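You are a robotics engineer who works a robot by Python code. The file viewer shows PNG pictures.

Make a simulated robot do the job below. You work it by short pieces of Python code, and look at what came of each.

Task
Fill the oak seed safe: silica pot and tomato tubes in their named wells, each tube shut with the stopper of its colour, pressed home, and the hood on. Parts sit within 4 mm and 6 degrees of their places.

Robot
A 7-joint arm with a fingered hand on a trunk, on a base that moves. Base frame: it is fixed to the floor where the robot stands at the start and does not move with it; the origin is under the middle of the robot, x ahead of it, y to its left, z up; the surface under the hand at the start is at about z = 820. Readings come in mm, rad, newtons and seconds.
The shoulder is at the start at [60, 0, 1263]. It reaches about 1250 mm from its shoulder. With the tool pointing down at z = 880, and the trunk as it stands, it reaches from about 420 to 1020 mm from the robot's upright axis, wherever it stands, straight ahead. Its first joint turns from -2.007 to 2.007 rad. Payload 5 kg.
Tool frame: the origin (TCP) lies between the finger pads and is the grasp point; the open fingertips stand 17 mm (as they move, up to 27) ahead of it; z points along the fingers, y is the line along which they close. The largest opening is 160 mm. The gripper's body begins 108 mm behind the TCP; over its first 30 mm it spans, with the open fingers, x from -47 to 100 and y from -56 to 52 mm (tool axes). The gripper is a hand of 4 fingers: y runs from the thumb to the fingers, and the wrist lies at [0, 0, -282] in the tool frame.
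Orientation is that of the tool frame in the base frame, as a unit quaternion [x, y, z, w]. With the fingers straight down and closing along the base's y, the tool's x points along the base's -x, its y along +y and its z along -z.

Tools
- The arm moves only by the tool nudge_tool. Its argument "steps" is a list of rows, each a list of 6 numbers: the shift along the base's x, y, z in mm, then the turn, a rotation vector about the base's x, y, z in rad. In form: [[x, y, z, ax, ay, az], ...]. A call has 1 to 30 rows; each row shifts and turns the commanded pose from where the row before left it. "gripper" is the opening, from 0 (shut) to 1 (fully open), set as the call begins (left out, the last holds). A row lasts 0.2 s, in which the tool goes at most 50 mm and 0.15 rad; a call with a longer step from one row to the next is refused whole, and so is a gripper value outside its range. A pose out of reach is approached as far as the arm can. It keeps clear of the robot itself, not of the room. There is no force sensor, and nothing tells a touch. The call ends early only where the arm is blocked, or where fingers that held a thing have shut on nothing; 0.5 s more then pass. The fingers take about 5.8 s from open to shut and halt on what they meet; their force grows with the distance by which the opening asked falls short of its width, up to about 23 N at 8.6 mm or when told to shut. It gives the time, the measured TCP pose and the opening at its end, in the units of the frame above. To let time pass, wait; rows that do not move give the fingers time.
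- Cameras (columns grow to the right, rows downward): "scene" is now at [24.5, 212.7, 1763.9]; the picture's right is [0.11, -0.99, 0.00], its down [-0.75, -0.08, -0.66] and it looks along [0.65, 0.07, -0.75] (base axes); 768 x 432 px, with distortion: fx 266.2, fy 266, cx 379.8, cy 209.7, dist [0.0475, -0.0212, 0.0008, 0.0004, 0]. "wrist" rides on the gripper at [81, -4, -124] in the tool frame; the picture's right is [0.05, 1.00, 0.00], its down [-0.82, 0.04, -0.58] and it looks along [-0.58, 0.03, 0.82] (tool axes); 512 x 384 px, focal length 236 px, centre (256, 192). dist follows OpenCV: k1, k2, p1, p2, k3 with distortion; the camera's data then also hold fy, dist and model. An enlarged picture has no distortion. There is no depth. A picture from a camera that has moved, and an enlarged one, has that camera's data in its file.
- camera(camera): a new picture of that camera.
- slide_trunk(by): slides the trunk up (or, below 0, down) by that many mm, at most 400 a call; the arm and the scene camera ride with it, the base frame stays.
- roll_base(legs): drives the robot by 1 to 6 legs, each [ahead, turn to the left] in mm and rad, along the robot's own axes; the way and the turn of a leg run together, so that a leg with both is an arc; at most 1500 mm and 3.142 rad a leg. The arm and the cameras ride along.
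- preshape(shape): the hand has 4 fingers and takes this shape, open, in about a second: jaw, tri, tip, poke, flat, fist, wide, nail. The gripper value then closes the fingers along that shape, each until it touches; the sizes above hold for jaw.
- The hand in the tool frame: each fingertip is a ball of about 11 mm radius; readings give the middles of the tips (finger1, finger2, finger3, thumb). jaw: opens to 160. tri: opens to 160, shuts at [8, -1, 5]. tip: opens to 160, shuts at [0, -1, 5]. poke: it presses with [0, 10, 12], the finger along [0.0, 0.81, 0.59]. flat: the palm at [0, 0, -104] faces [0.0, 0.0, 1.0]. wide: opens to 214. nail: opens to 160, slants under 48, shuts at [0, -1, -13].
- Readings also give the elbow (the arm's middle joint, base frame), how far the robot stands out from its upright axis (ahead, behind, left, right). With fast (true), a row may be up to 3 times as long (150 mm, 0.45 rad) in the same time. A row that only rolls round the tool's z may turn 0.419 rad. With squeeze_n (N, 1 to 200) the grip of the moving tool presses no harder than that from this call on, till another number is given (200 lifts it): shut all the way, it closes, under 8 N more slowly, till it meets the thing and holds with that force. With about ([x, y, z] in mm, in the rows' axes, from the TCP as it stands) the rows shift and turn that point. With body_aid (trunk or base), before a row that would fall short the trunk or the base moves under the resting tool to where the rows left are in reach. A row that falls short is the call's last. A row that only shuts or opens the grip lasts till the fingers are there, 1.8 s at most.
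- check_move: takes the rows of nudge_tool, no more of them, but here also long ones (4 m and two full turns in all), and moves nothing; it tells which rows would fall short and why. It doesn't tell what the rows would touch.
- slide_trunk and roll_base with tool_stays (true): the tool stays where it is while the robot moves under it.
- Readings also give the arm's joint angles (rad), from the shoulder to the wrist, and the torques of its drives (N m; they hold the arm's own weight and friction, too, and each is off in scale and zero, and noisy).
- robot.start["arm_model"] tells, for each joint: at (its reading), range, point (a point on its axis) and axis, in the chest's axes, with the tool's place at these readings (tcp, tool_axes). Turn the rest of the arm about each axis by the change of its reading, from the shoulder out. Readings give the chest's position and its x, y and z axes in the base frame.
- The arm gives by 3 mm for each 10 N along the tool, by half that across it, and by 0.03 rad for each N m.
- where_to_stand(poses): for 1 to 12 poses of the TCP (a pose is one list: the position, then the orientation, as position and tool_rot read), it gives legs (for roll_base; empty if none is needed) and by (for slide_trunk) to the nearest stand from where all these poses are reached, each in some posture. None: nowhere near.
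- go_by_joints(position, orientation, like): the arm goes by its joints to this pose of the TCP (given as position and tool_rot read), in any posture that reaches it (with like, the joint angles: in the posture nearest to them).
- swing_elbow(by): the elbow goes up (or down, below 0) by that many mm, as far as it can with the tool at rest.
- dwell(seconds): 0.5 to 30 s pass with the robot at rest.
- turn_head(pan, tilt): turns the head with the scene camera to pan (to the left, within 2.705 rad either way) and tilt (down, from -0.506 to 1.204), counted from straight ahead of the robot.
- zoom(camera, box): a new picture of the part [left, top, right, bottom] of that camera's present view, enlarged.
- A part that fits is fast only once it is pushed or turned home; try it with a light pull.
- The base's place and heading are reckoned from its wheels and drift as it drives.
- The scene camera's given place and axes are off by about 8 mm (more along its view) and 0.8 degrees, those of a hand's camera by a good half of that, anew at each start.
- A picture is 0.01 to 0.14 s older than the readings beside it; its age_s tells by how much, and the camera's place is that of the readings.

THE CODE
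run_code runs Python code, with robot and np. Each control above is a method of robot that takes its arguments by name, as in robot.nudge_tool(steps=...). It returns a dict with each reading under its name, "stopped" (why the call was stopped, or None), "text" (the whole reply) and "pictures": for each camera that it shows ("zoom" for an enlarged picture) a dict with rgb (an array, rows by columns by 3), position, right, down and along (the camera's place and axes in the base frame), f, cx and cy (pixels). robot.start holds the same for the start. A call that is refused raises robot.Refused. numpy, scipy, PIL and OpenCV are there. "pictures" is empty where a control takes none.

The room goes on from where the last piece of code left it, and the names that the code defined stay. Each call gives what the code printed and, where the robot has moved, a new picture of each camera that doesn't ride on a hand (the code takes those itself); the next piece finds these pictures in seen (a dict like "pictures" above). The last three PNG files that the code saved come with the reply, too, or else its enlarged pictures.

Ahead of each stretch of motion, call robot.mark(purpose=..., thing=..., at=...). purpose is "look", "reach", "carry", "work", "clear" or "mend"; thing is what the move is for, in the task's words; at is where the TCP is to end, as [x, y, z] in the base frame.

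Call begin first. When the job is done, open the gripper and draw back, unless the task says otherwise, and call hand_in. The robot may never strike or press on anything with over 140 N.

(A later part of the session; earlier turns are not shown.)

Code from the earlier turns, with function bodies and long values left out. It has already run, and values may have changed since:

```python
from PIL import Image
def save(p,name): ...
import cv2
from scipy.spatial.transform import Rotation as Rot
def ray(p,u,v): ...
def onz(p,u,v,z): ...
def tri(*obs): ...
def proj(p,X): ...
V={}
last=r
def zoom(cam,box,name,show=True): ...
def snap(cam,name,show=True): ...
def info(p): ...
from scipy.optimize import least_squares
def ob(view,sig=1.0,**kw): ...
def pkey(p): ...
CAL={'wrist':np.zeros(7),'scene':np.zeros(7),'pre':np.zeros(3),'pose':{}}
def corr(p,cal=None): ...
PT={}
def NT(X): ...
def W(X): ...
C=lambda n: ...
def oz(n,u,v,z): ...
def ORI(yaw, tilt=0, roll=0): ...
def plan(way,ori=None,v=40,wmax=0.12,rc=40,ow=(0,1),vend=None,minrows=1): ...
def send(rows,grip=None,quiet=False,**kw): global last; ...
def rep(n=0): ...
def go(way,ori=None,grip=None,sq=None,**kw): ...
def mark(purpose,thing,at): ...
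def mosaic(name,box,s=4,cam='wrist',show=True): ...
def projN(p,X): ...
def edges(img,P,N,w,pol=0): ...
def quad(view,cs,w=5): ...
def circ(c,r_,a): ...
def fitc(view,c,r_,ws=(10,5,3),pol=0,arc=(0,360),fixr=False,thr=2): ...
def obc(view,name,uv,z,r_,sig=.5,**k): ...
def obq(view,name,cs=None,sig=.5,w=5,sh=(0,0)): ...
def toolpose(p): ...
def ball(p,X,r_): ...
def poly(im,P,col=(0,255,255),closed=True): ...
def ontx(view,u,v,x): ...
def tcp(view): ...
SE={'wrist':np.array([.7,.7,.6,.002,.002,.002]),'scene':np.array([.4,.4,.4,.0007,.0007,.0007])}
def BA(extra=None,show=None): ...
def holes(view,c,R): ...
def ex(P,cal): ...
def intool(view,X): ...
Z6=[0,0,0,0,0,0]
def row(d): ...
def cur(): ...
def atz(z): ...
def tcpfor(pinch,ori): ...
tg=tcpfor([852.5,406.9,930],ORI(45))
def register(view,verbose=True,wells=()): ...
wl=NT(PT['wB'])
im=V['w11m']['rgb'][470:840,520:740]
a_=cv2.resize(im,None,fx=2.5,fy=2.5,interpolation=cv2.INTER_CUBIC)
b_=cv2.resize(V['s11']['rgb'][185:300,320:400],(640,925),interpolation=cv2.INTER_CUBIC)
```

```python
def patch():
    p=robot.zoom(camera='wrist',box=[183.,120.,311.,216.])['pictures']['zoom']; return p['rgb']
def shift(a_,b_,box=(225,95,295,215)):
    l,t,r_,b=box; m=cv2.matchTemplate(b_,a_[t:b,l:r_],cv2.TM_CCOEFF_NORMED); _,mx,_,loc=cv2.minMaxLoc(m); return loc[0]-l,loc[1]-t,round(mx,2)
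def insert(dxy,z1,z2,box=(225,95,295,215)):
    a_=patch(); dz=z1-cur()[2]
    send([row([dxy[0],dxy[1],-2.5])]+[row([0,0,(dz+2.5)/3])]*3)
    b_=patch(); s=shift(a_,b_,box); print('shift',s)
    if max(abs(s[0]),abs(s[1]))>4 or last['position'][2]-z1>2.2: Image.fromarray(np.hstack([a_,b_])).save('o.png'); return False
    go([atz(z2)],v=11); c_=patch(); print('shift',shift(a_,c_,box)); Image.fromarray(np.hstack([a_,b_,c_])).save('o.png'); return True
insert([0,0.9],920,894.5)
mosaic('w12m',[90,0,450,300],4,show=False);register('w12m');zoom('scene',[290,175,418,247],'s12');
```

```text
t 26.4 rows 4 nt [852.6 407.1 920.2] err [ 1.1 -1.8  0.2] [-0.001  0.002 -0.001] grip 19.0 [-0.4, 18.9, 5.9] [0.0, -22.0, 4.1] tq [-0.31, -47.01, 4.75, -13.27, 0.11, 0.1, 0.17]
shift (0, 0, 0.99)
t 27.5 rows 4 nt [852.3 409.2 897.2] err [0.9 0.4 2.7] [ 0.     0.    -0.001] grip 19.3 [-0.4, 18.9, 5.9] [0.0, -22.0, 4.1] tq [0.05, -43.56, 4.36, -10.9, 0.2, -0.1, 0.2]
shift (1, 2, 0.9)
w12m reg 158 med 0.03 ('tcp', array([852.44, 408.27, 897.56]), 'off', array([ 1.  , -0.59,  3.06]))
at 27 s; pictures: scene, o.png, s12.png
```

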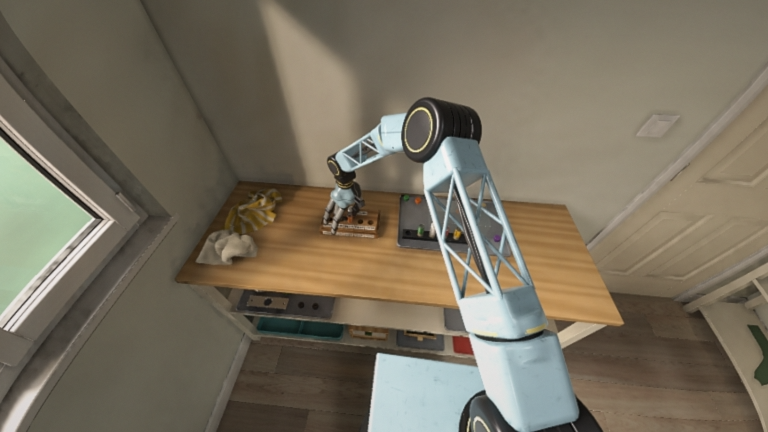

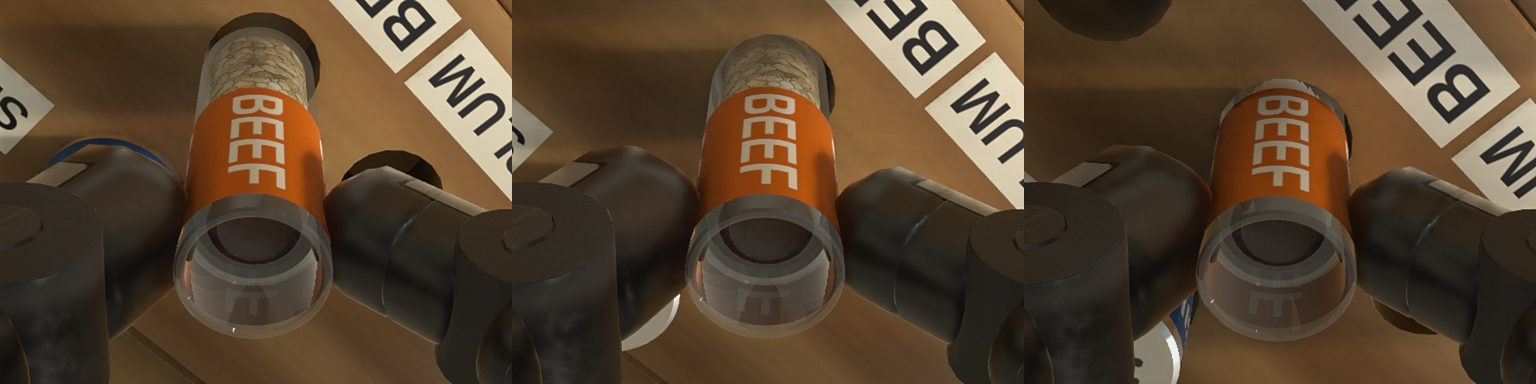

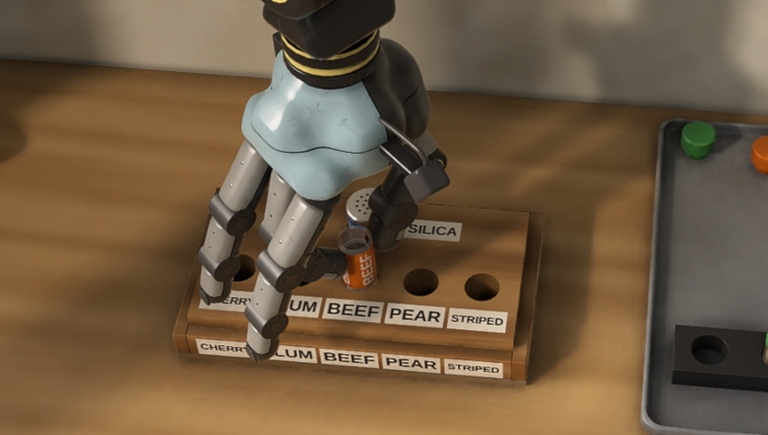

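```python
print('g19',ontx('w11m',905,722,13),ontx('w11m',1125,917,14),ontx('w11m',372,706,15),ontx('w11m',25,853,18))
print('g42',ontx('w9m',1349,734,13),ontx('w9m',1567,941,14),ontx('w9m',658,704,15),ontx('w9m',312,872,18))
print('idle',ontx('w3m',2020,612,43),ontx('w3m',2005,770,44))
mark('clear','BEEF tomato tube',atz(945))
send([row([0,0,2.5]),Z6,Z6,Z6],grip=40)
tg=tcpfor([833.0,103.8,918],ORI(65))
mark('reach','STRIPED tomato tube',tg-[0,0,29])
go([atz(950),[tg[0],tg[1],950],tg],ORI(65),v=42,rc=[26,15])
mosaic('w13m',[0,0,450,270],4); tcp('w13m')
```

```text
g19 [ 13.   37.1 -13.6] [ 14.   52.1 -51.5] [ 15.  -33.6 -19.9] [ 18.  -57.5 -54.2]
g42 [ 13.   48.2 -15.5] [ 14.   59.5 -54.5] [ 15.  -42.9 -20.3] [ 18.  -62.5 -57.3]
idle [ 43.  107.1 -32.3] [ 44.   75.8 -65.2]
t 28.7 rows 4 nt [852.1 408.8 896.7] err [ 0.6 -0.  -0.3] [ 0.     0.    -0.001] grip 39.6 [0.1, 29.5, 4.8] [0.4, -32.8, 4.5] tq [0.22, -48.86, 5.26, -13.01, 0.05, 0.23, 0.19]
t 31.5 rows 11 nt [832.4 106.3 922.5] err [ 0.8  1.9 -0.5] [0.002 0.001 0.001] grip 39.2 [0.1, 29.5, 4.8] [0.4, -32.8, 4.5] tq [-0.1, -41.61, 5.53, -10.15, 0.07, 0.19, 0.1]
w13m tcp [832.3 103.8 922.6] err [ 0.6 -0.7 -0.4] [ 0.0023 -0.002   0.0012]
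at 31 s; pictures: scene, w13m.png
```

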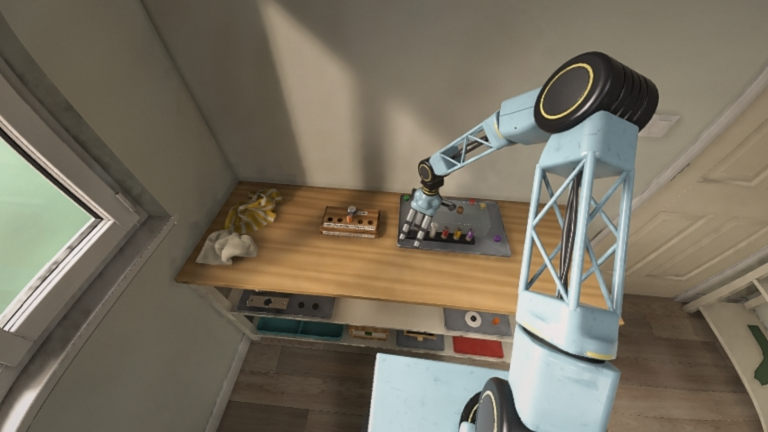

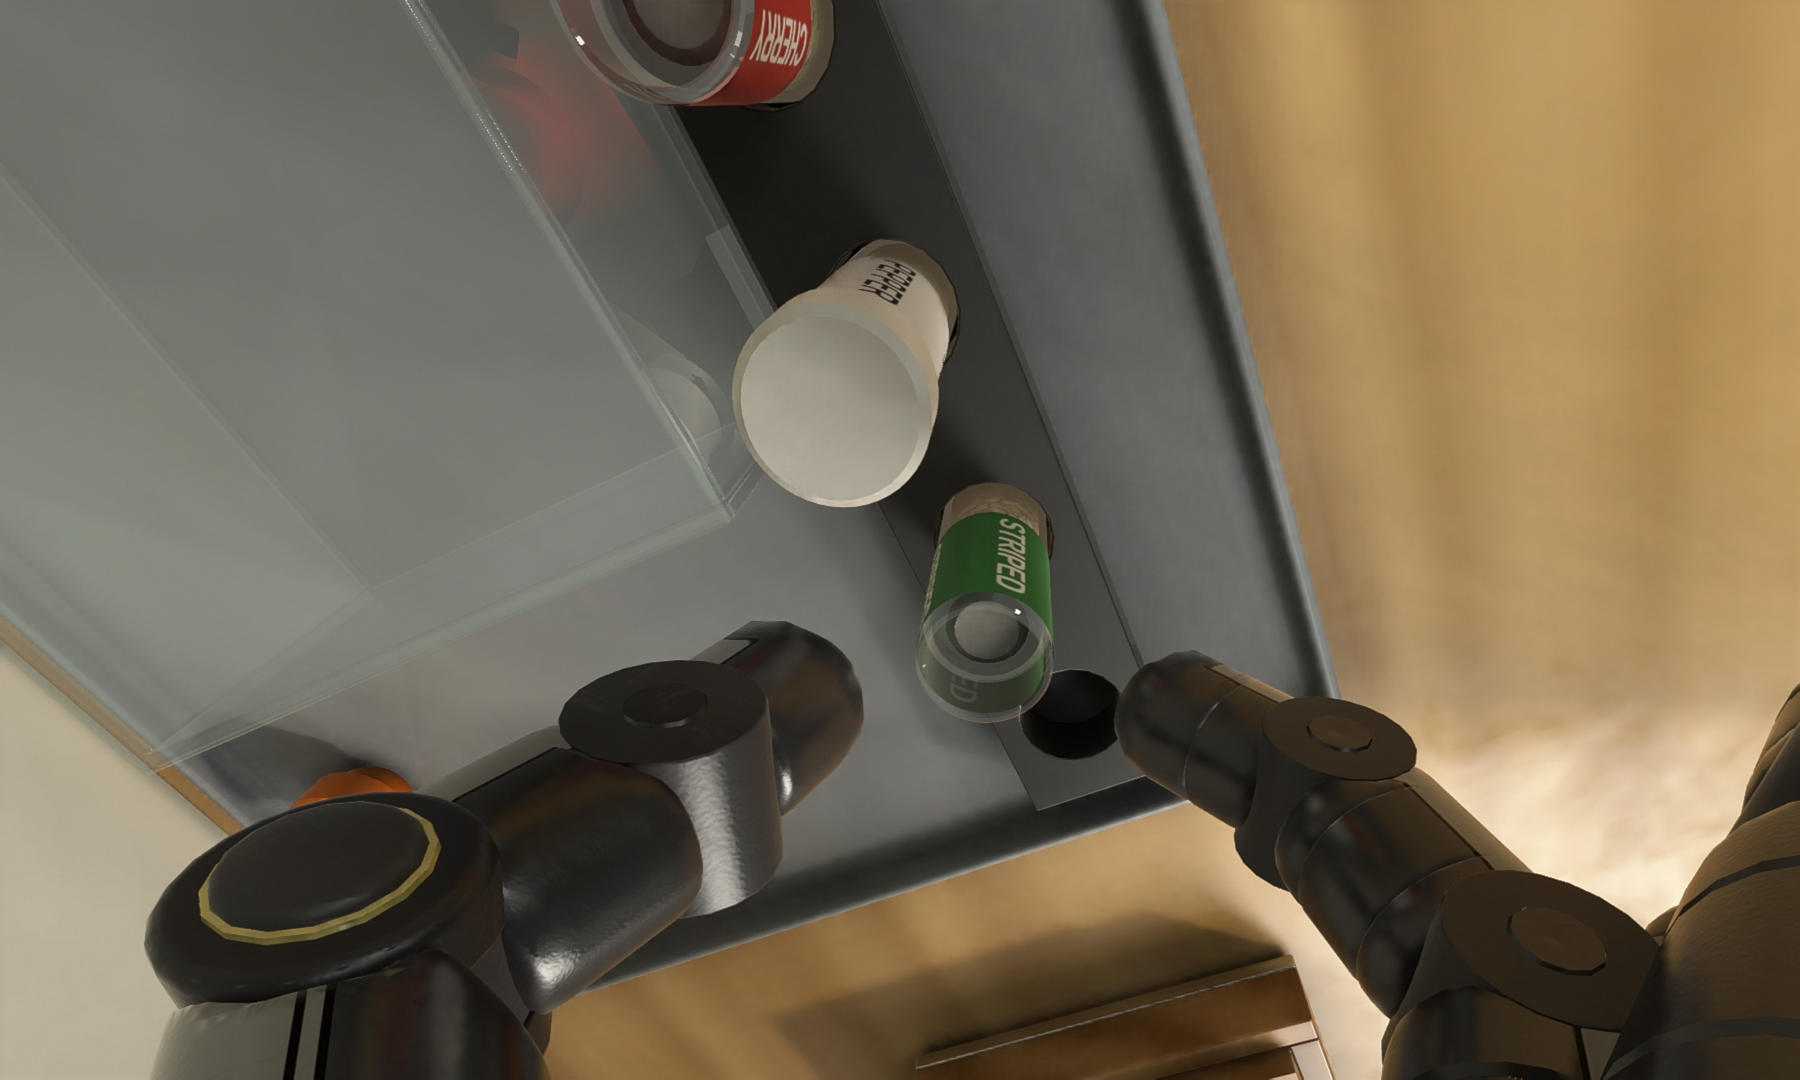

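```python
ob('w13m',1.5,rkBL=(1037,810)); ob('w13m',3,hBL=(152,774),hBLb=(374,597),hFL=(734,520))
obc('w13m','tSt',(985,662),898.2,12,sig=1,ws=(5,3)); obc('w13m','pep',(832,413),910.9,12.5,sig=2,ws=(4,3),pol=-1)
BA(ex,show=['wB','wC','wSt','tB','tSt','tC','tPe','pep','sG','rkFLb','rkFL','hBL','hBLb','hFL','blkBR'])
print(NT(toolpose(V['w13m'])[0]).round(1),cur(),intool('w13m',PT['tSt']))
print('foot',fitc('w13m',np.r_[NT(PT['tSt'])[:2],PT['rkFL'][2]],12,arc=(180,310),ws=(6,3),pol=-1,fixr=True))
print('cherry',fitc('w13m',NT(PT['tC']),12.1,arc=(10,150),ws=(8,4),fixr=True))
print('hood edge',oz('w13m',420,0,PT['hFL'][2]))
```

```text
w13m tSt [835.01 104.4  898.2 ] 12.07 [985.1 665.1] 0.86
w13m pep [836.18  53.89 910.9 ] 12.47 [832.2 413.7] 1.0
wrist [ 4.3583  0.4756  1.7505  0.0011  0.0037 -0.0113 -0.0019] [0.638  1.2517 2.0124 0.0017 0.0016 0.0019 0.0022] tool [-1.18  4.42  1.15]
scene [-1.6127 -6.4381  5.2114 -0.0009  0.0028 -0.0135  0.0016]
blkBR nt [930.1 293.7 861. ] [0.8 0.8 2.2]
hBL nt [989.3  67.2 901.5] [1.5 1.  2.5]
hBLb nt [990.8  66.5 823.3] [1.8 1.1 2.9]
hFL nt [860.4  64.7 901. ] [1.  1.  2.3]
pep nt [835.2  53.5 913.1] [1.  1.  2.3]
rkFL nt [813.2 178.  842.6] [0.9 0.9 2.2]
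rkFLb nt [813.2 177.9 825.2] [0.9 0.9 2.2]
sG nt [1041.2  171.9  845.7] [1.4 1.  2.4]
tB nt [833.1 154.2 898.3] [0.8 0.9 2.2]
tC nt [835.9   3.8 898.3] [1.1 1.1 2.2]
tPe nt [836.7 -46.2 898.3] [1.2 1.2 2.2]
tSt nt [834.  104.  898.2] [0.9 0.9 2.2]
wB nt [853.2 407.1 861. ] [0.8 0.7 2.2]
wC nt [851.1 495.3 861. ] [0.9 0.8 2.2]
wSt nt [855.4 318.9 860.9] [0.8 0.7 2.2]
rms 0.42 [('w9m', 'tSt', [-0.0, 2.8])]
[831.6 103.2 922.5] [831.64053832 104.43392739 923.        ] [-1.64 -1.82 24.31]
foot (array([833.93522248, 105.02030351, 842.6454272 ]), 12, array([997.01463314, 547.1948837 ]), 0.8028169014084507)
cherry (array([835.43876008,   3.53528762, 898.26849413]), 12.1, array([652.24573826, -17.77270932]), 1.0)
hood edge [861.4  -4.7 901. ]
at 31 s; pictures: none, as the robot has not moved
```

```python
mark('reach','STRIPED tomato tube',[832.7,105.3,894])
go([[832.7,105.3,894]],v=14); a_=patch()
send([Z6],grip=0,squeeze_n=10); b_=patch(); Image.fromarray(np.hstack([a_,b_])).save('o.png')
assert 17<last['gripper_width']<22
wl=NT(PT['wSt']); tg=tcpfor([wl[0]-.5,wl[1]+.2,929],ORI(65))
mark('carry','STRIPED tomato tube',[tg[0],tg[1],897])
go([atz(965),[tg[0],tg[1],965],tg],v=40,rc=[35,20])
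mosaic('w14m',[90,0,450,300],4); register('w14m')
zoom('scene',[290,175,418,247],'s14');register('s14')
```

```text
t 32.7 rows 4 nt [833.1 105.8 893.3] err [ 0.4  0.5 -0.7] [ 0.002  0.001 -0.001] grip 39.2 [0.1, 29.5, 4.8] [0.4, -32.8, 4.5] tq [-0.64, -41.43, 4.77, -10.01, 0.04, 0.26, 0.15]
t 34.5 rows 1 nt [833.2 105.9 893.2] err [ 0.5  0.6 -0.8] [ 0.002  0.001 -0.001] grip 21.5 [0.9, 19.0, 5.6] [-0.7, -22.4, 3.7] tq [0.08, -41.65, 5.82, -10.28, 0.09, 0.14, 0.14]
t 36.9 rows 10 nt [854.9 320.7 932. ] err [ 1.3  1.1 -2. ] [ 0.001  0.003 -0.001] grip 21.5 [0.9, 19.0, 5.6] [-0.7, -22.4, 3.7] tq [0.22, -46.07, 6.24, -12.16, 0.07, 0.28, 0.26]
w14m reg 101 med 0.22 ('tcp', array([854.35, 319.73, 933.58]), 'off', array([ 0.76,  0.04, -0.42]))
s14 reg 160 med 0.01
at 37 s; pictures: scene, o.png, w14m.png, s14.png
```

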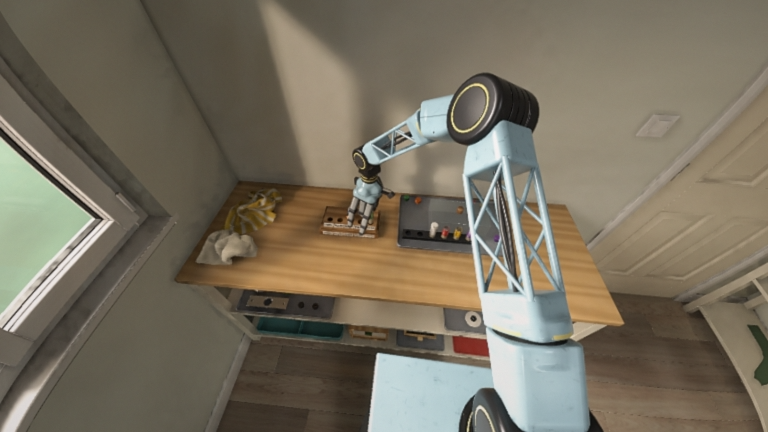

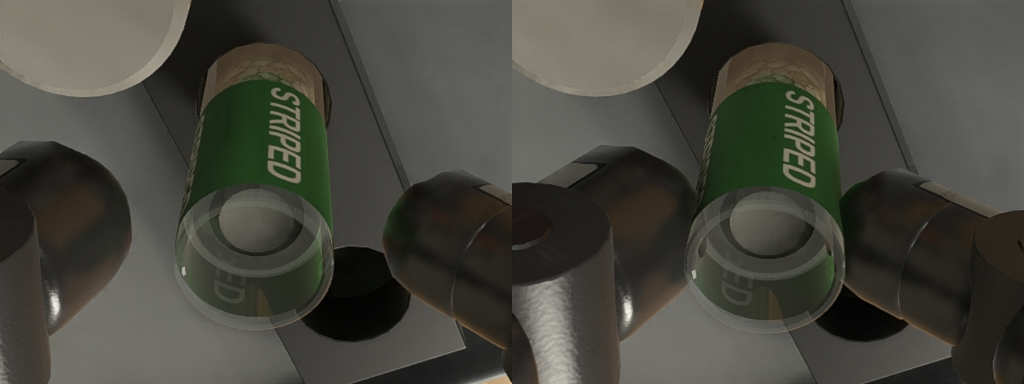

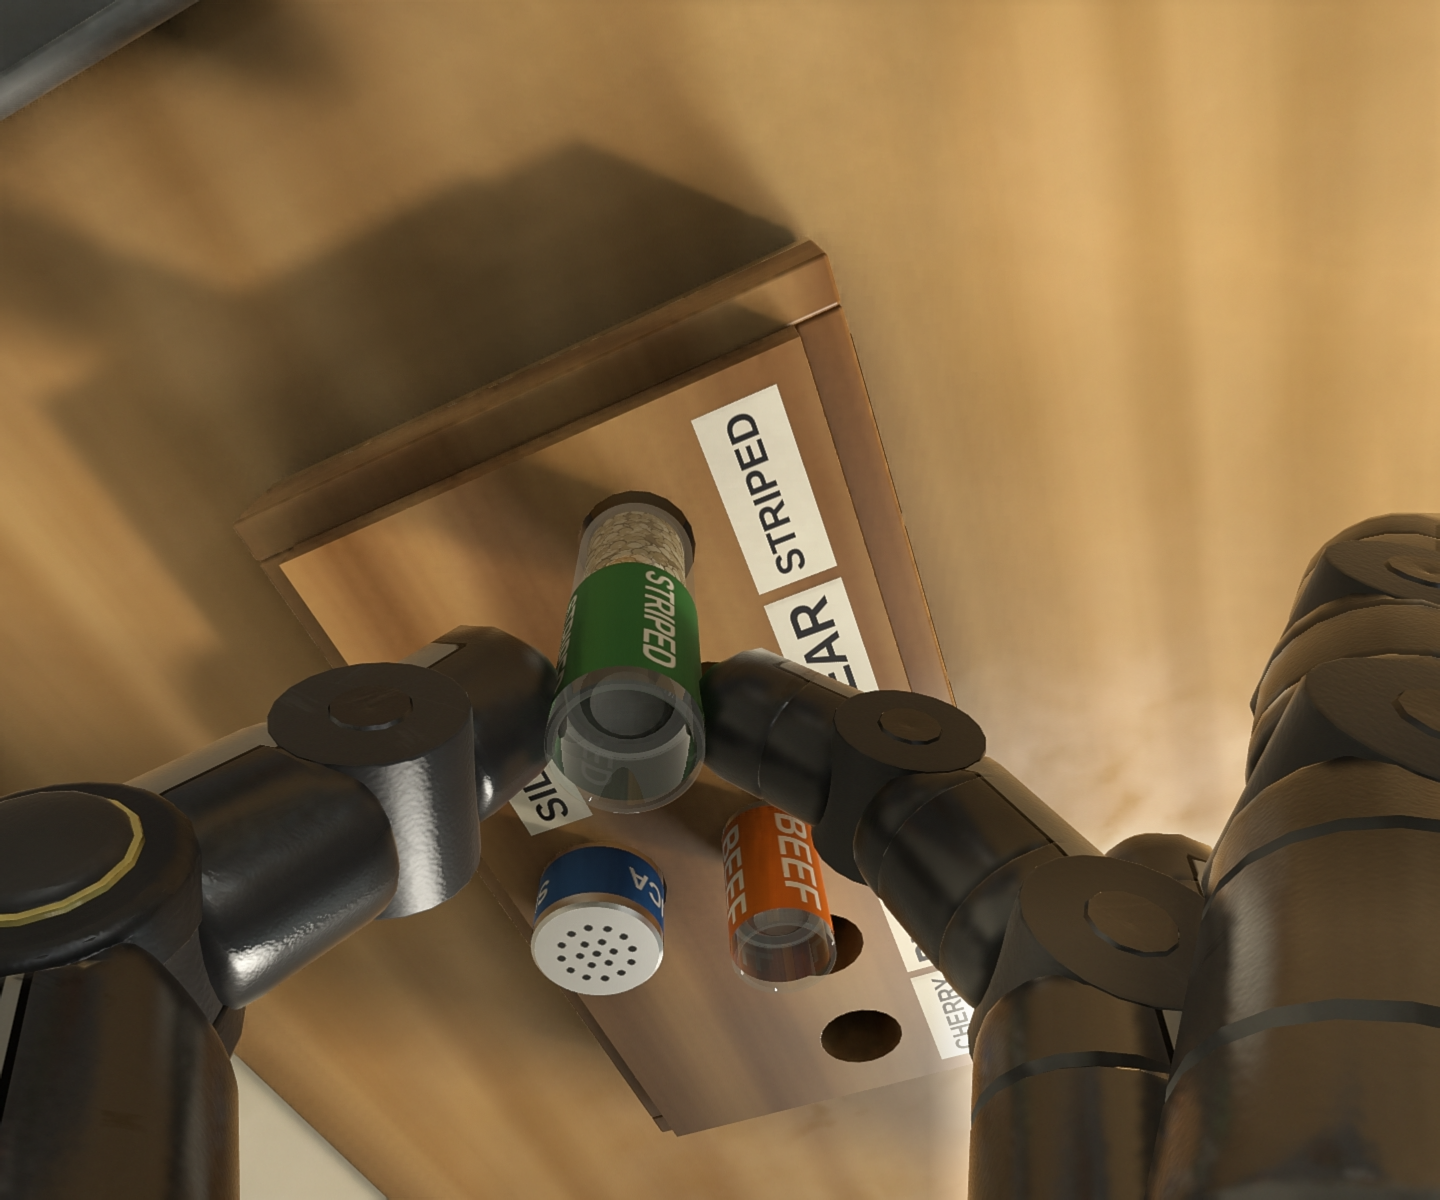

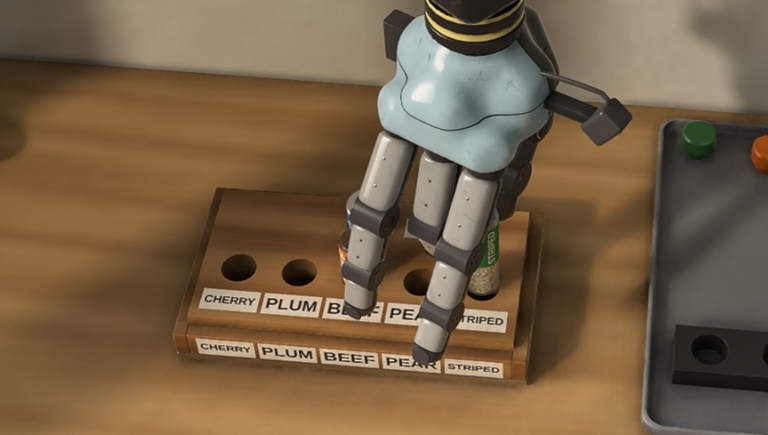

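```python
def footoff(view,well,drop,yaw):
    o=register(view,False); wl=NT(PT[well]); arc=(180+yaw-60,180+yaw+60)
    f_=fitc(view,[wl[0],wl[1],o[2]-drop],12,arc=arc,ws=(7,4,3),pol=-1,fixr=True); h=fitc(view,wl,12.7,arc=arc,ws=(5,3),pol=1,fixr=True,thr=1)
    print('foot',f_[0].round(2),f_[3],'well',h[0].round(2),h[3],wl.round(2)); return (h[0]-f_[0])[:2]
d=footoff('w14m','wSt',68,65); print(d)
assert np.abs(d).max()<1.5
insert(d,920,897)
mosaic('w15m',[90,0,450,300],4,show=False);register('w15m');
```

```text
foot [855.46 318.97 865.57] 1.0 well [855.39 318.81 860.92] 1.0 [855.45 318.85 860.92]
[-0.07296752 -0.16022105]
t 38.1 rows 4 nt [855.1 319.6 919.6] err [ 1.5  0.1 -0.4] [ 0.002  0.001 -0.001] grip 21.5 [0.9, 19.0, 5.6] [-0.7, -22.4, 3.7] tq [0.35, -46.07, 6.21, -11.42, 0.05, 0.17, 0.25]
shift (0, 0, 0.99)
t 39.2 rows 4 nt [856.  319.8 897.4] err [2.5 0.3 0.4] [ 0.002  0.001 -0.001] grip 20.5 [0.9, 19.0, 5.6] [0.1, -22.6, 3.4] tq [0.69, -45.69, 5.36, -11.67, 0.0, 0.25, 0.2]
shift (1, 0, 0.94)
w15m reg 106 med 0.05 ('tcp', array([855.  , 318.91, 897.87]), 'off', array([ 1.49, -0.61,  0.87]))
at 39 s; pictures: scene, o.png
```

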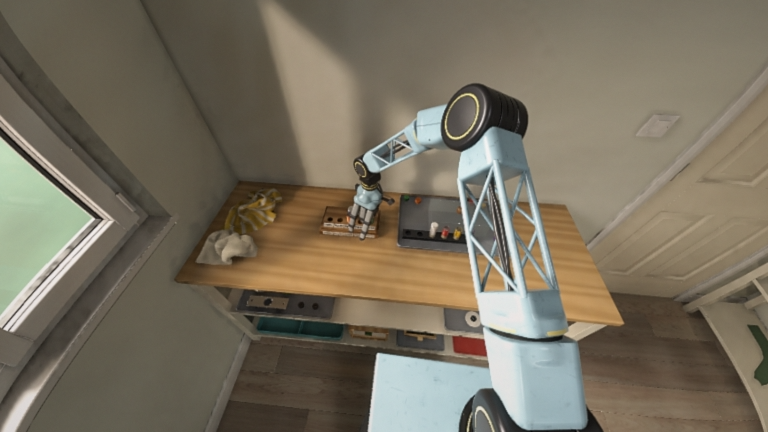

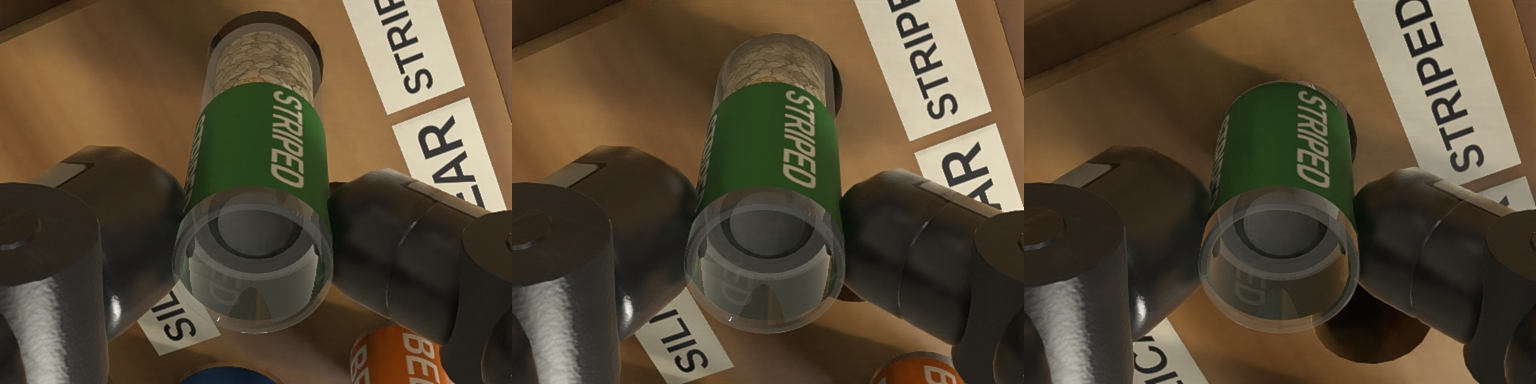

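```python
def handpts(g,idle=True):
    segs=[]
    f=[[0,g/2+10,6,11],[0,g/2+27.3,-13.5,11.5],[0,46+.32*g,-52,12.5],[0,38,-104,12.5]]
    th=[[0,-g/2-12.5,4,12.5],[0,-26-.4*g,-19,14.5],[0,-53.4-.22*g,-55,17],[0,-35,-104,16]]
    ch=[f,th]+([[[s*30,124,-14,11],[s*30,107,-32,11.5],[s*30,76,-65,12.5],[s*30,38,-104,12.5]] for s in(-1,1)] if idle else [])
    ch+=[[[50,-4,-135,10],[84,-4,-128,22]],[[0,0,-170,45],[0,0,-215,50],[0,0,-282,66]]]+[[[sx*25,sy*28,-128,28],[sx*22,sy*25,-150,28]] for sx in(-1,1) for sy in(-1,1)]
    P=[];lab=[]
    for j,c in enumerate(ch):
        c=np.array(c,float)
        for i in range(len(c)-1): P+=list(np.linspace(c[i],c[i+1],9)); lab+=[j]*9
    return np.array(P),np.array(lab)
def dcyl(X,c,r_,top):
    a=np.linalg.norm(X[:,:2]-np.array(c[:2]),axis=1)-r_; b=X[:,2]-top
    return np.hypot(np.maximum(a,0),np.maximum(b,0))+np.minimum(np.maximum(a,b),0)
def dbox(X,c,h,top,yaw):
    Y=Rot.from_rotvec([0,0,-yaw]).apply(X-[c[0],c[1],0]); q=np.c_[np.abs(Y[:,:2])-h,Y[:,2]-top]
    return np.linalg.norm(np.maximum(q,0),axis=1)+np.minimum(q.max(1),0)
ENV={'hood':lambda X:dbox(X,[927.2,-52.5],[65,118.5],901.5,.016),'knob':lambda X:dcyl(X,[927,-52.5],15,926),'pep':lambda X:dcyl(X,[835.2,53.5],14,913),'wall':lambda X:1088-X[:,0],
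 'rack':lambda X:dbox(X,[835.5,28.5],[20,150],842.6,.016),'block':lambda X:dbox(X,[865,407.4],[63,116],861,.024),'sil':lambda X:dcyl(X,[902.3,408.2],17,885)}
RK={'C':[835.6,3.8],'Pe':[836.5,-46.2],'Pl':[837.3,-96.2]}
for k,c in RK.items(): ENV['r'+k]=lambda X,c=c:dcyl(X,c,12,898.3)
for k in('C','Pl','B','Pe','St'): ENV['w'+k]=lambda X,k=k:dcyl(X,NT(PT['w'+k]),12,902.5)
def clear(pinch,ori,g,names):
    H,lab=handpts(g); X=NT(ori.apply(H[:,:3]))+tcpfor(pinch,ori)
    return {n:round(float((ENV[n](X)-H[:,3]).min()),1) for n in names}
for k,nb in(('Pl',['rPe','rC','pep']),('C',['pep'])):
    for tilt in(0,15,25,35,45):
        for flip in(0,1):
            best=max(((min(clear(RK[k]+[890.5],o_,32,nb+['hood','knob','rack']).values()),y) for y in range(10,50) for o_ in[ORI(y,tilt) if not flip else ORI(180+y,-tilt)]))
            print(k,tilt,flip,best)
for k,nb in(('Pl',['wB']),('Pe',['wB','wSt']),('C',['wPl'])):
    for y in(25,35,45,55): print(k,y,clear(np.r_[NT(PT['w'+k])[:2],894.5],ORI(y,30),34,nb+['sil','block']))
```

```text
Pl 0 0 (-1.1, 25)
Pl 0 1 (-1.0, 23)
Pl 15 0 (1.4, 26)
Pl 15 1 (1.6, 24)
Pl 25 0 (2.5, 25)
Pl 25 1 (3.0, 25)
Pl 35 0 (2.9, 24)
Pl 35 1 (3.2, 24)
Pl 45 0 (3.2, 24)
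Pl 45 1 (3.2, 24)
C 0 0 (-2.5, 28)
C 0 1 (-4.2, 29)
C 15 0 (0.5, 28)
C 15 1 (-1.8, 23)
C 25 0 (1.7, 27)
C 25 1 (0.1, 23)
C 35 0 (1.9, 26)
C 35 1 (0.4, 23)
C 45 0 (2.0, 27)
C 45 1 (0.5, 22)
Pl 25 {'wB': -10.3, 'sil': 15.0, 'block': 21.6}
Pl 35 {'wB': -6.5, 'sil': 12.5, 'block': 21.6}
Pl 45 {'wB': -1.7, 'sil': 11.2, 'block': 21.6}
Pl 55 {'wB': 3.8, 'sil': 10.8, 'block': 21.6}
Pe 25 {'wB': -2.2, 'wSt': -10.3, 'sil': 35.4, 'block': 21.6}
Pe 35 {'wB': 2.3, 'wSt': -6.5, 'sil': 40.2, 'block': 21.6}
Pe 45 {'wB': 7.1, 'wSt': -1.7, 'sil': 42.8, 'block': 21.6}
Pe 55 {'wB': 12.1, 'wSt': 3.8, 'sil': 38.3, 'block': 21.6}
C 25 {'wPl': -10.3, 'sil': 42.6, 'block': 21.6}
C 35 {'wPl': -6.5, 'sil': 40.3, 'block': 21.6}
C 45 {'wPl': -1.7, 'sil': 38.6, 'block': 21.6}
C 55 {'wPl': 3.8, 'sil': 38.5, 'block': 21.6}
at 39 s; pictures: none, as the robot has not moved
```

```python
mark('clear','STRIPED tomato tube',atz(945))
send([row([.7,0,.5]),Z6,Z6],grip=33)
oP=ORI(25,28); tg=tcpfor(RK['Pl']+[919],oP)
mark('reach','PLUM tomato tube',tg-[0,0,29])
rows=plan([atz(955),[tg[0],tg[1],955],tg],oP,v=45,rc=[28,15],ow=(.06,.95)); print(robot.check_move(steps=rows.tolist())['text'])
send(rows); print(last['joint angles'])
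mosaic('w16m',[0,0,512,384],4); tcp('w16m'); zoom('scene',[390,185,518,257],'s16');
```

```text
t 41.2 rows 3 nt [856.3 320.1 897.3] err [ 2.1  0.5 -0.2] [ 0.002  0.001 -0.001] grip 32.8 [0.2, 26.9, 6.4] [0.0, -29.6, 4.5] tq [-0.02, -46.49, 6.41, -11.24, 0.23, 0.22, 0.07]
every row is in reach
fingertips at the last pose, as now bent (base frame): [[749.0, 94.0, 920.0], [829.0, 32.0, 918.0], [792.0, 124.0, 951.0], [858.0, -16.0, 920.0]]
t 44.5 rows 14 nt [836.8 -93.6 923.3] err [ 2.3  2.2 -0.1] [ 0.001 -0.001 -0.001] grip 32.8 [0.2, 26.9, 6.4] [0.0, -29.6, 4.5] tq [0.26, -37.3, 4.62, -8.43, 0.17, -0.71, 0.26]
[0.623, 0.81, 0.436, 2.077, -0.627, -0.059, -1.744]
w16m tcp [836.4 -94.4 923.7] err [1.8 1.4 0.2] [ 0.0003  0.0001 -0.0004]
at 45 s; pictures: scene, s16.png
```

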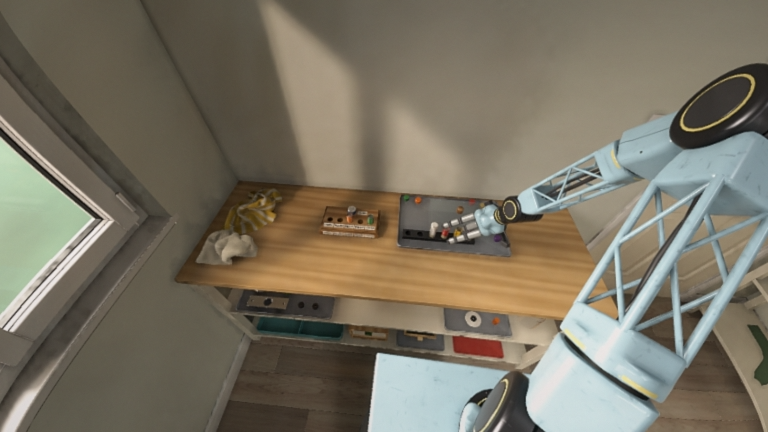

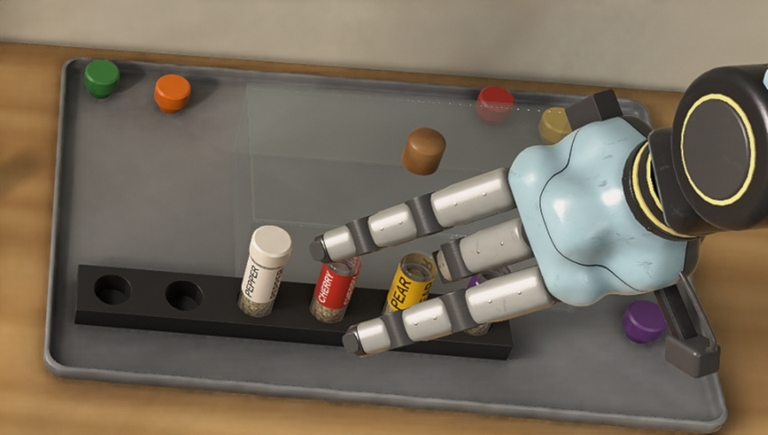

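View /workdir/runs/start0/w16m.png

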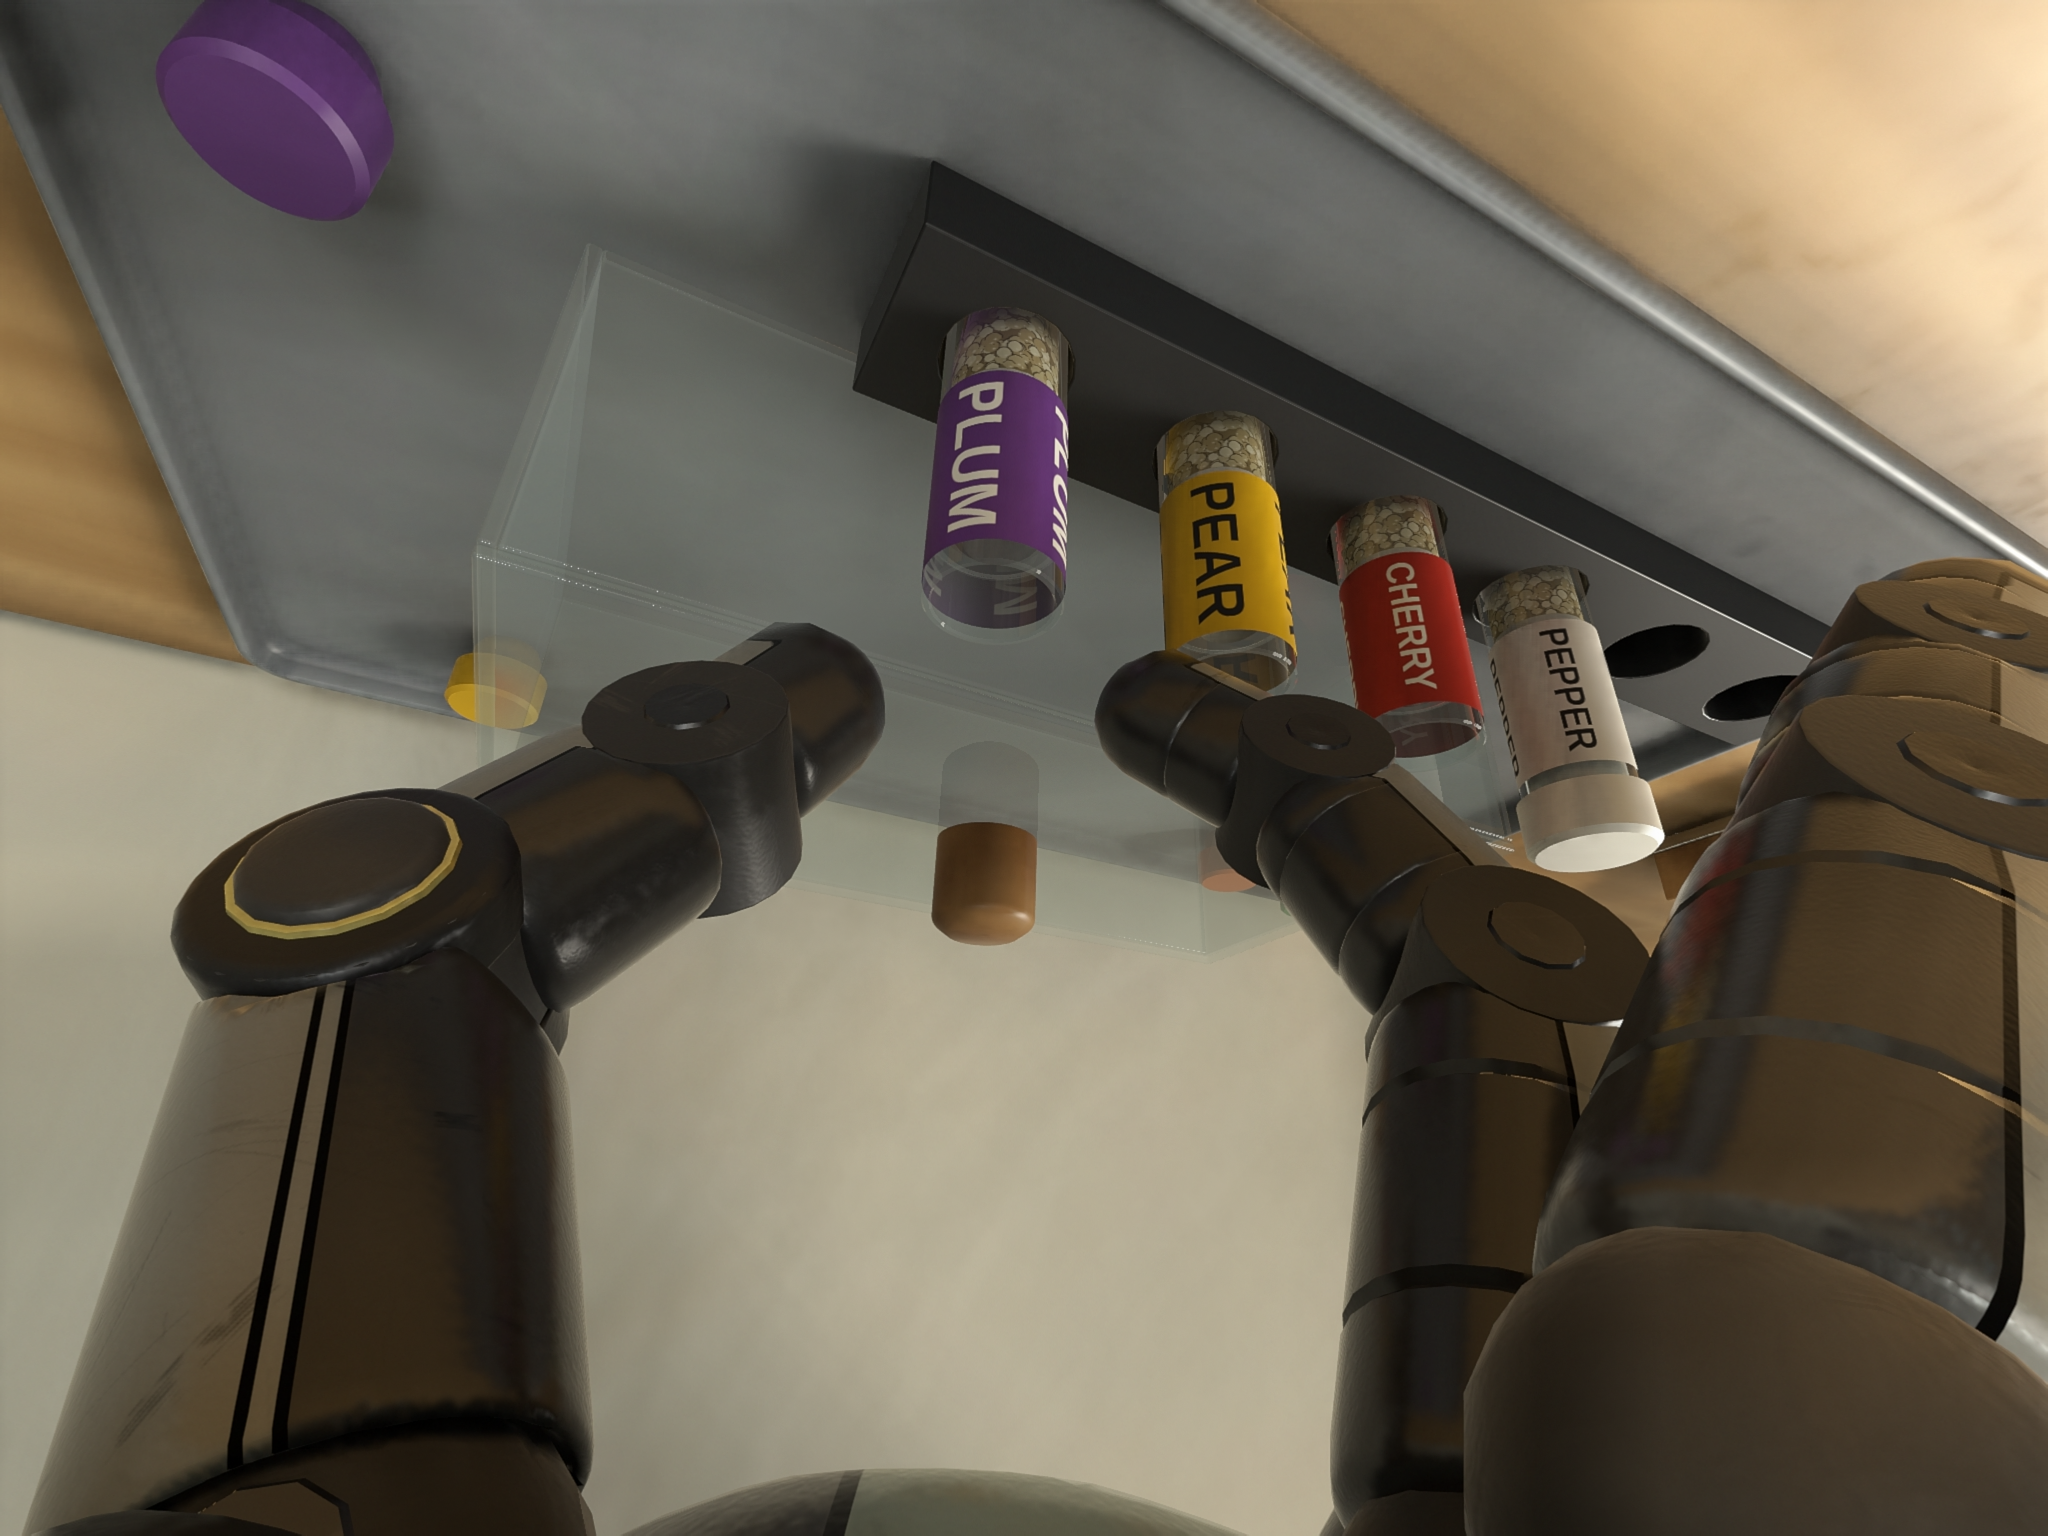

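```python
ob('w16m',2,rkFR=(927,222),rkFRb=(933,160),rkBR=(853,389)); ob('s1tray',1,rkFR=(544,345),rkFRb=(538,359)); ob('s16',1,rkFR=(514,345),rkFRb=(508,359),rkFL=(75,311),rkFLb=(75,324),rkBL=(78,266))
ob('w16m',3,hFR=(474,556),hFRb=(590,243),hBL=(1212,963)); ob('s1tray',1,hFR=(636,247),hFRb=(600,310)); ob('s2tray',1,hFR=(606,247),hFRb=(570,310))
obc('w16m','pep',(1596,852),913,12.5,sig=2,ws=(4,3)); obc('w16m','tPl',(994,598),898.3,12,sig=2,ws=(5,3),thr=1,fixr=True); obc('w16m','tC',(1430,742),898.3,12,sig=3,ws=(4,3),thr=1,fixr=True,arc=(90,250))
obc('w16m','sP',(262,139),846,12.5,sig=2,ws=(5,3)); obc('w16m','sY',(493,706),846,12.5,sig=2,ws=(4,3))
for k,uv in dict(sP=(647,317),sR=(496,99),sO=(172,87),sG=(101,72)).items(): obc('s16',k,uv,846,12.7,sig=.8,ws=(2.5,2),fixr=True)
obc('s1tray','sY',(589,121),846,12.7,sig=.8,ws=(2.5,2),fixr=True); obc('s16','pep',(271,241),913,12.7,sig=.8,ws=(2.5,2),fixr=True)
obc('w16m','kSt',(1655,651),842.6,13,sig=1,ws=(5,3),pol=1); obc('s16','kSt',(183,295),842.6,13,ws=(3,2),pol=1); obc('s16','kB',(112,290),842.6,13,ws=(3,2),pol=1); obc('w13m','kB',(1070,715),842.6,13,sig=1,ws=(5,3),pol=1)
ex1=ex
def ex(P,cal): return ex1(P,cal)+[(P[k][2]-P['rkFL'][2])/.15 for k in('rkFR','kSt','kB')]+[(P[k][2]-P['sG'][2])/.2 for k in('sP','sY')]+[(P[k][2]-P['rkFLb'][2])/.5 for k in('rkFRb','hFRb','hBLb')]+[(P[k][2]-P['hFL'][2])/.3 for k in('hFR','hBL')]
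BA(ex,show=['wB','wC','wSt','tB','tSt','tC','tPe','tPl','pep','sG','sO','sP','sY','kB','kSt','rkFLb','rkFL','rkFR','hBL','hBLb','hFL','hFR','hFRb'])
print(NT(toolpose(V['w16m'])[0]).round(1),cur())
for k in('Pl','Pe','C'): print('foot',k,fitc('w16m',np.r_[RK[k],PT['rkFL'][2]],12,arc=(150,270),ws=(8,3),pol=-1,fixr=True)[::3])
```

```text
w16m pep [833.94  52.89 913.  ] 11.94 [1594.9  852.8] 0.99
w16m tPl [836.57 -95.17 898.3 ] 12 [994.6 598.1] 0.76
w16m tC [834.19   3.76 898.3 ] 12 [1426.1  739.7] 0.65
w16m sP [ 853.86 -215.72  846.  ] 12.1 [263.2 141.7] 0.97
w16m sY [1032.26 -180.64  846.  ] 13.64 [491.4 706.1] 0.72
s16 sP [ 853.55 -217.12  846.  ] 12.7 [647.  316.3] 0.5
s16 sR [1051.64 -135.05  846.  ] 12.7 [495.9  98. ] 0.57
s16 sO [1032.93  116.15  846.  ] 12.7 [172.1  86. ] 0.54
s16 sG [1041.3   172.42  846.  ] 12.7 [100.7  71.7] 0.36
s1tray sY [1034.86 -180.82  846.  ] 12.7 [588.4 119.9] 0.33
s16 pep [835.47  53.98 913.  ] 12.7 [271.1 239.6] 0.61
w16m kSt [833.47 103.77 842.6 ] 13.15 [1652.  652.] 0.94
s16 kSt [834.56 103.63 842.6 ] 12.94 [183.4 295.1] 1.0
s16 kB [833.54 153.77 842.6 ] 12.97 [112.  289.2] 0.98
w13m kB [833.13 153.49 842.6 ] 13.32 [1072.6  715.7] 0.92
wrist [ 4.2556  0.6478  2.1192 -0.0003  0.0043 -0.0096 -0.0004] [0.6221 1.0233 1.5188 0.0016 0.0014 0.0017 0.002 ] tool [-1.54  4.34  1.36]
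scene [-1.7667 -5.9575  8.3533 -0.0002  0.0028 -0.0113  0.0012]
hBL nt [989.1  67.9 901.1] [1.  0.9 1.6]
hBLb nt [989.   67.6 825.3] [1.1 0.9 1.7]
hFL nt [860.3  65.6 901.1] [0.9 0.8 1.6]
hFR nt [ 865.9 -172.2  901.1] [1.4 1.1 1.6]
hFRb nt [ 866.9 -171.6  825.3] [1.5 1.1 1.7]
kB nt [833.5 154.4 842.7] [0.8 0.8 1.6]
kSt nt [834.7 104.5 842.7] [0.9 0.8 1.6]
pep nt [835.5  54.4 912.7] [0.9 0.8 1.6]
rkFL nt [813.4 178.8 842.7] [0.8 0.7 1.6]
rkFLb nt [813.4 178.7 825.5] [0.8 0.7 1.6]
rkFR nt [ 818.9 -120.6  842.8] [1.2 1.  1.6]
sG nt [1041.1  172.4  845.8] [1.2 0.8 1.8]
sO nt [1032.4  116.6  845.8] [1.4 0.9 1.8]
sP nt [ 854.6 -215.7  845.8] [1.5 1.1 1.8]
sY nt [1033.8 -180.   845.8] [1.9 1.2 1.8]
tB nt [833.3 154.9 898.1] [0.8 0.7 1.6]
tC nt [835.8   4.8 898.1] [1.  0.9 1.6]
tPe nt [836.4 -45.  898.1] [1.2 1.  1.6]
tPl nt [837.7 -95.2 898.1] [1.2 1.  1.6]
tSt nt [834.2 104.8 898.1] [0.8 0.8 1.6]
wB nt [853.8 407.3 861.3] [0.7 0.7 1.6]
wC nt [851.8 495.3 861.3] [0.8 0.7 1.6]
wSt nt [855.8 319.2 861.2] [0.7 0.7 1.6]
rms 0.49 [('w9m', 'tSt', [0.0, 2.8])]
[836.6 -95.  923.7] [834.53864394 -95.8325746  923.41473796]
foot Pl (array([836.94737996, -96.2843205 , 842.73713372]), 0.9759036144578314)
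foot Pe (array([836.16125136, -46.75544283, 842.73713372]), 0.9113924050632911)
foot C (array([837.07115961,   5.52732967, 842.73713372]), 0.7209302325581395)
at 45 s; pictures: none, as the robot has not moved
```

```python
tg=tcpfor([837.5,-95.4,890.3],oP)-[1.7,.6,0]
mark('reach','PLUM tomato tube',tg)
go([tg+[0,0,20],tg],v=12,rc=5)
mosaic('w17m',[110,30,420,270],4); tcp('w17m'); print(last['joint angles'])
```

```text
t 45.7 rows 4 nt [834.9 -95.6 894. ] err [ 1.8  0.  -0.7] [ 0.001 -0.001 -0.001] grip 32.8 [0.2, 26.9, 6.4] [0.0, -29.6, 4.5] tq [-0.27, -37.18, 4.0, -7.14, 0.2, -0.77, 0.15]
w17m tcp [835.3 -96.4 896.3] err [ 2.3 -0.8  1.6] [-0.0008  0.     -0.0013]
[0.579, 0.853, 0.377, 2.066, -0.627, -0.112, -1.747]
at 46 s; pictures: scene, w17m.png
```

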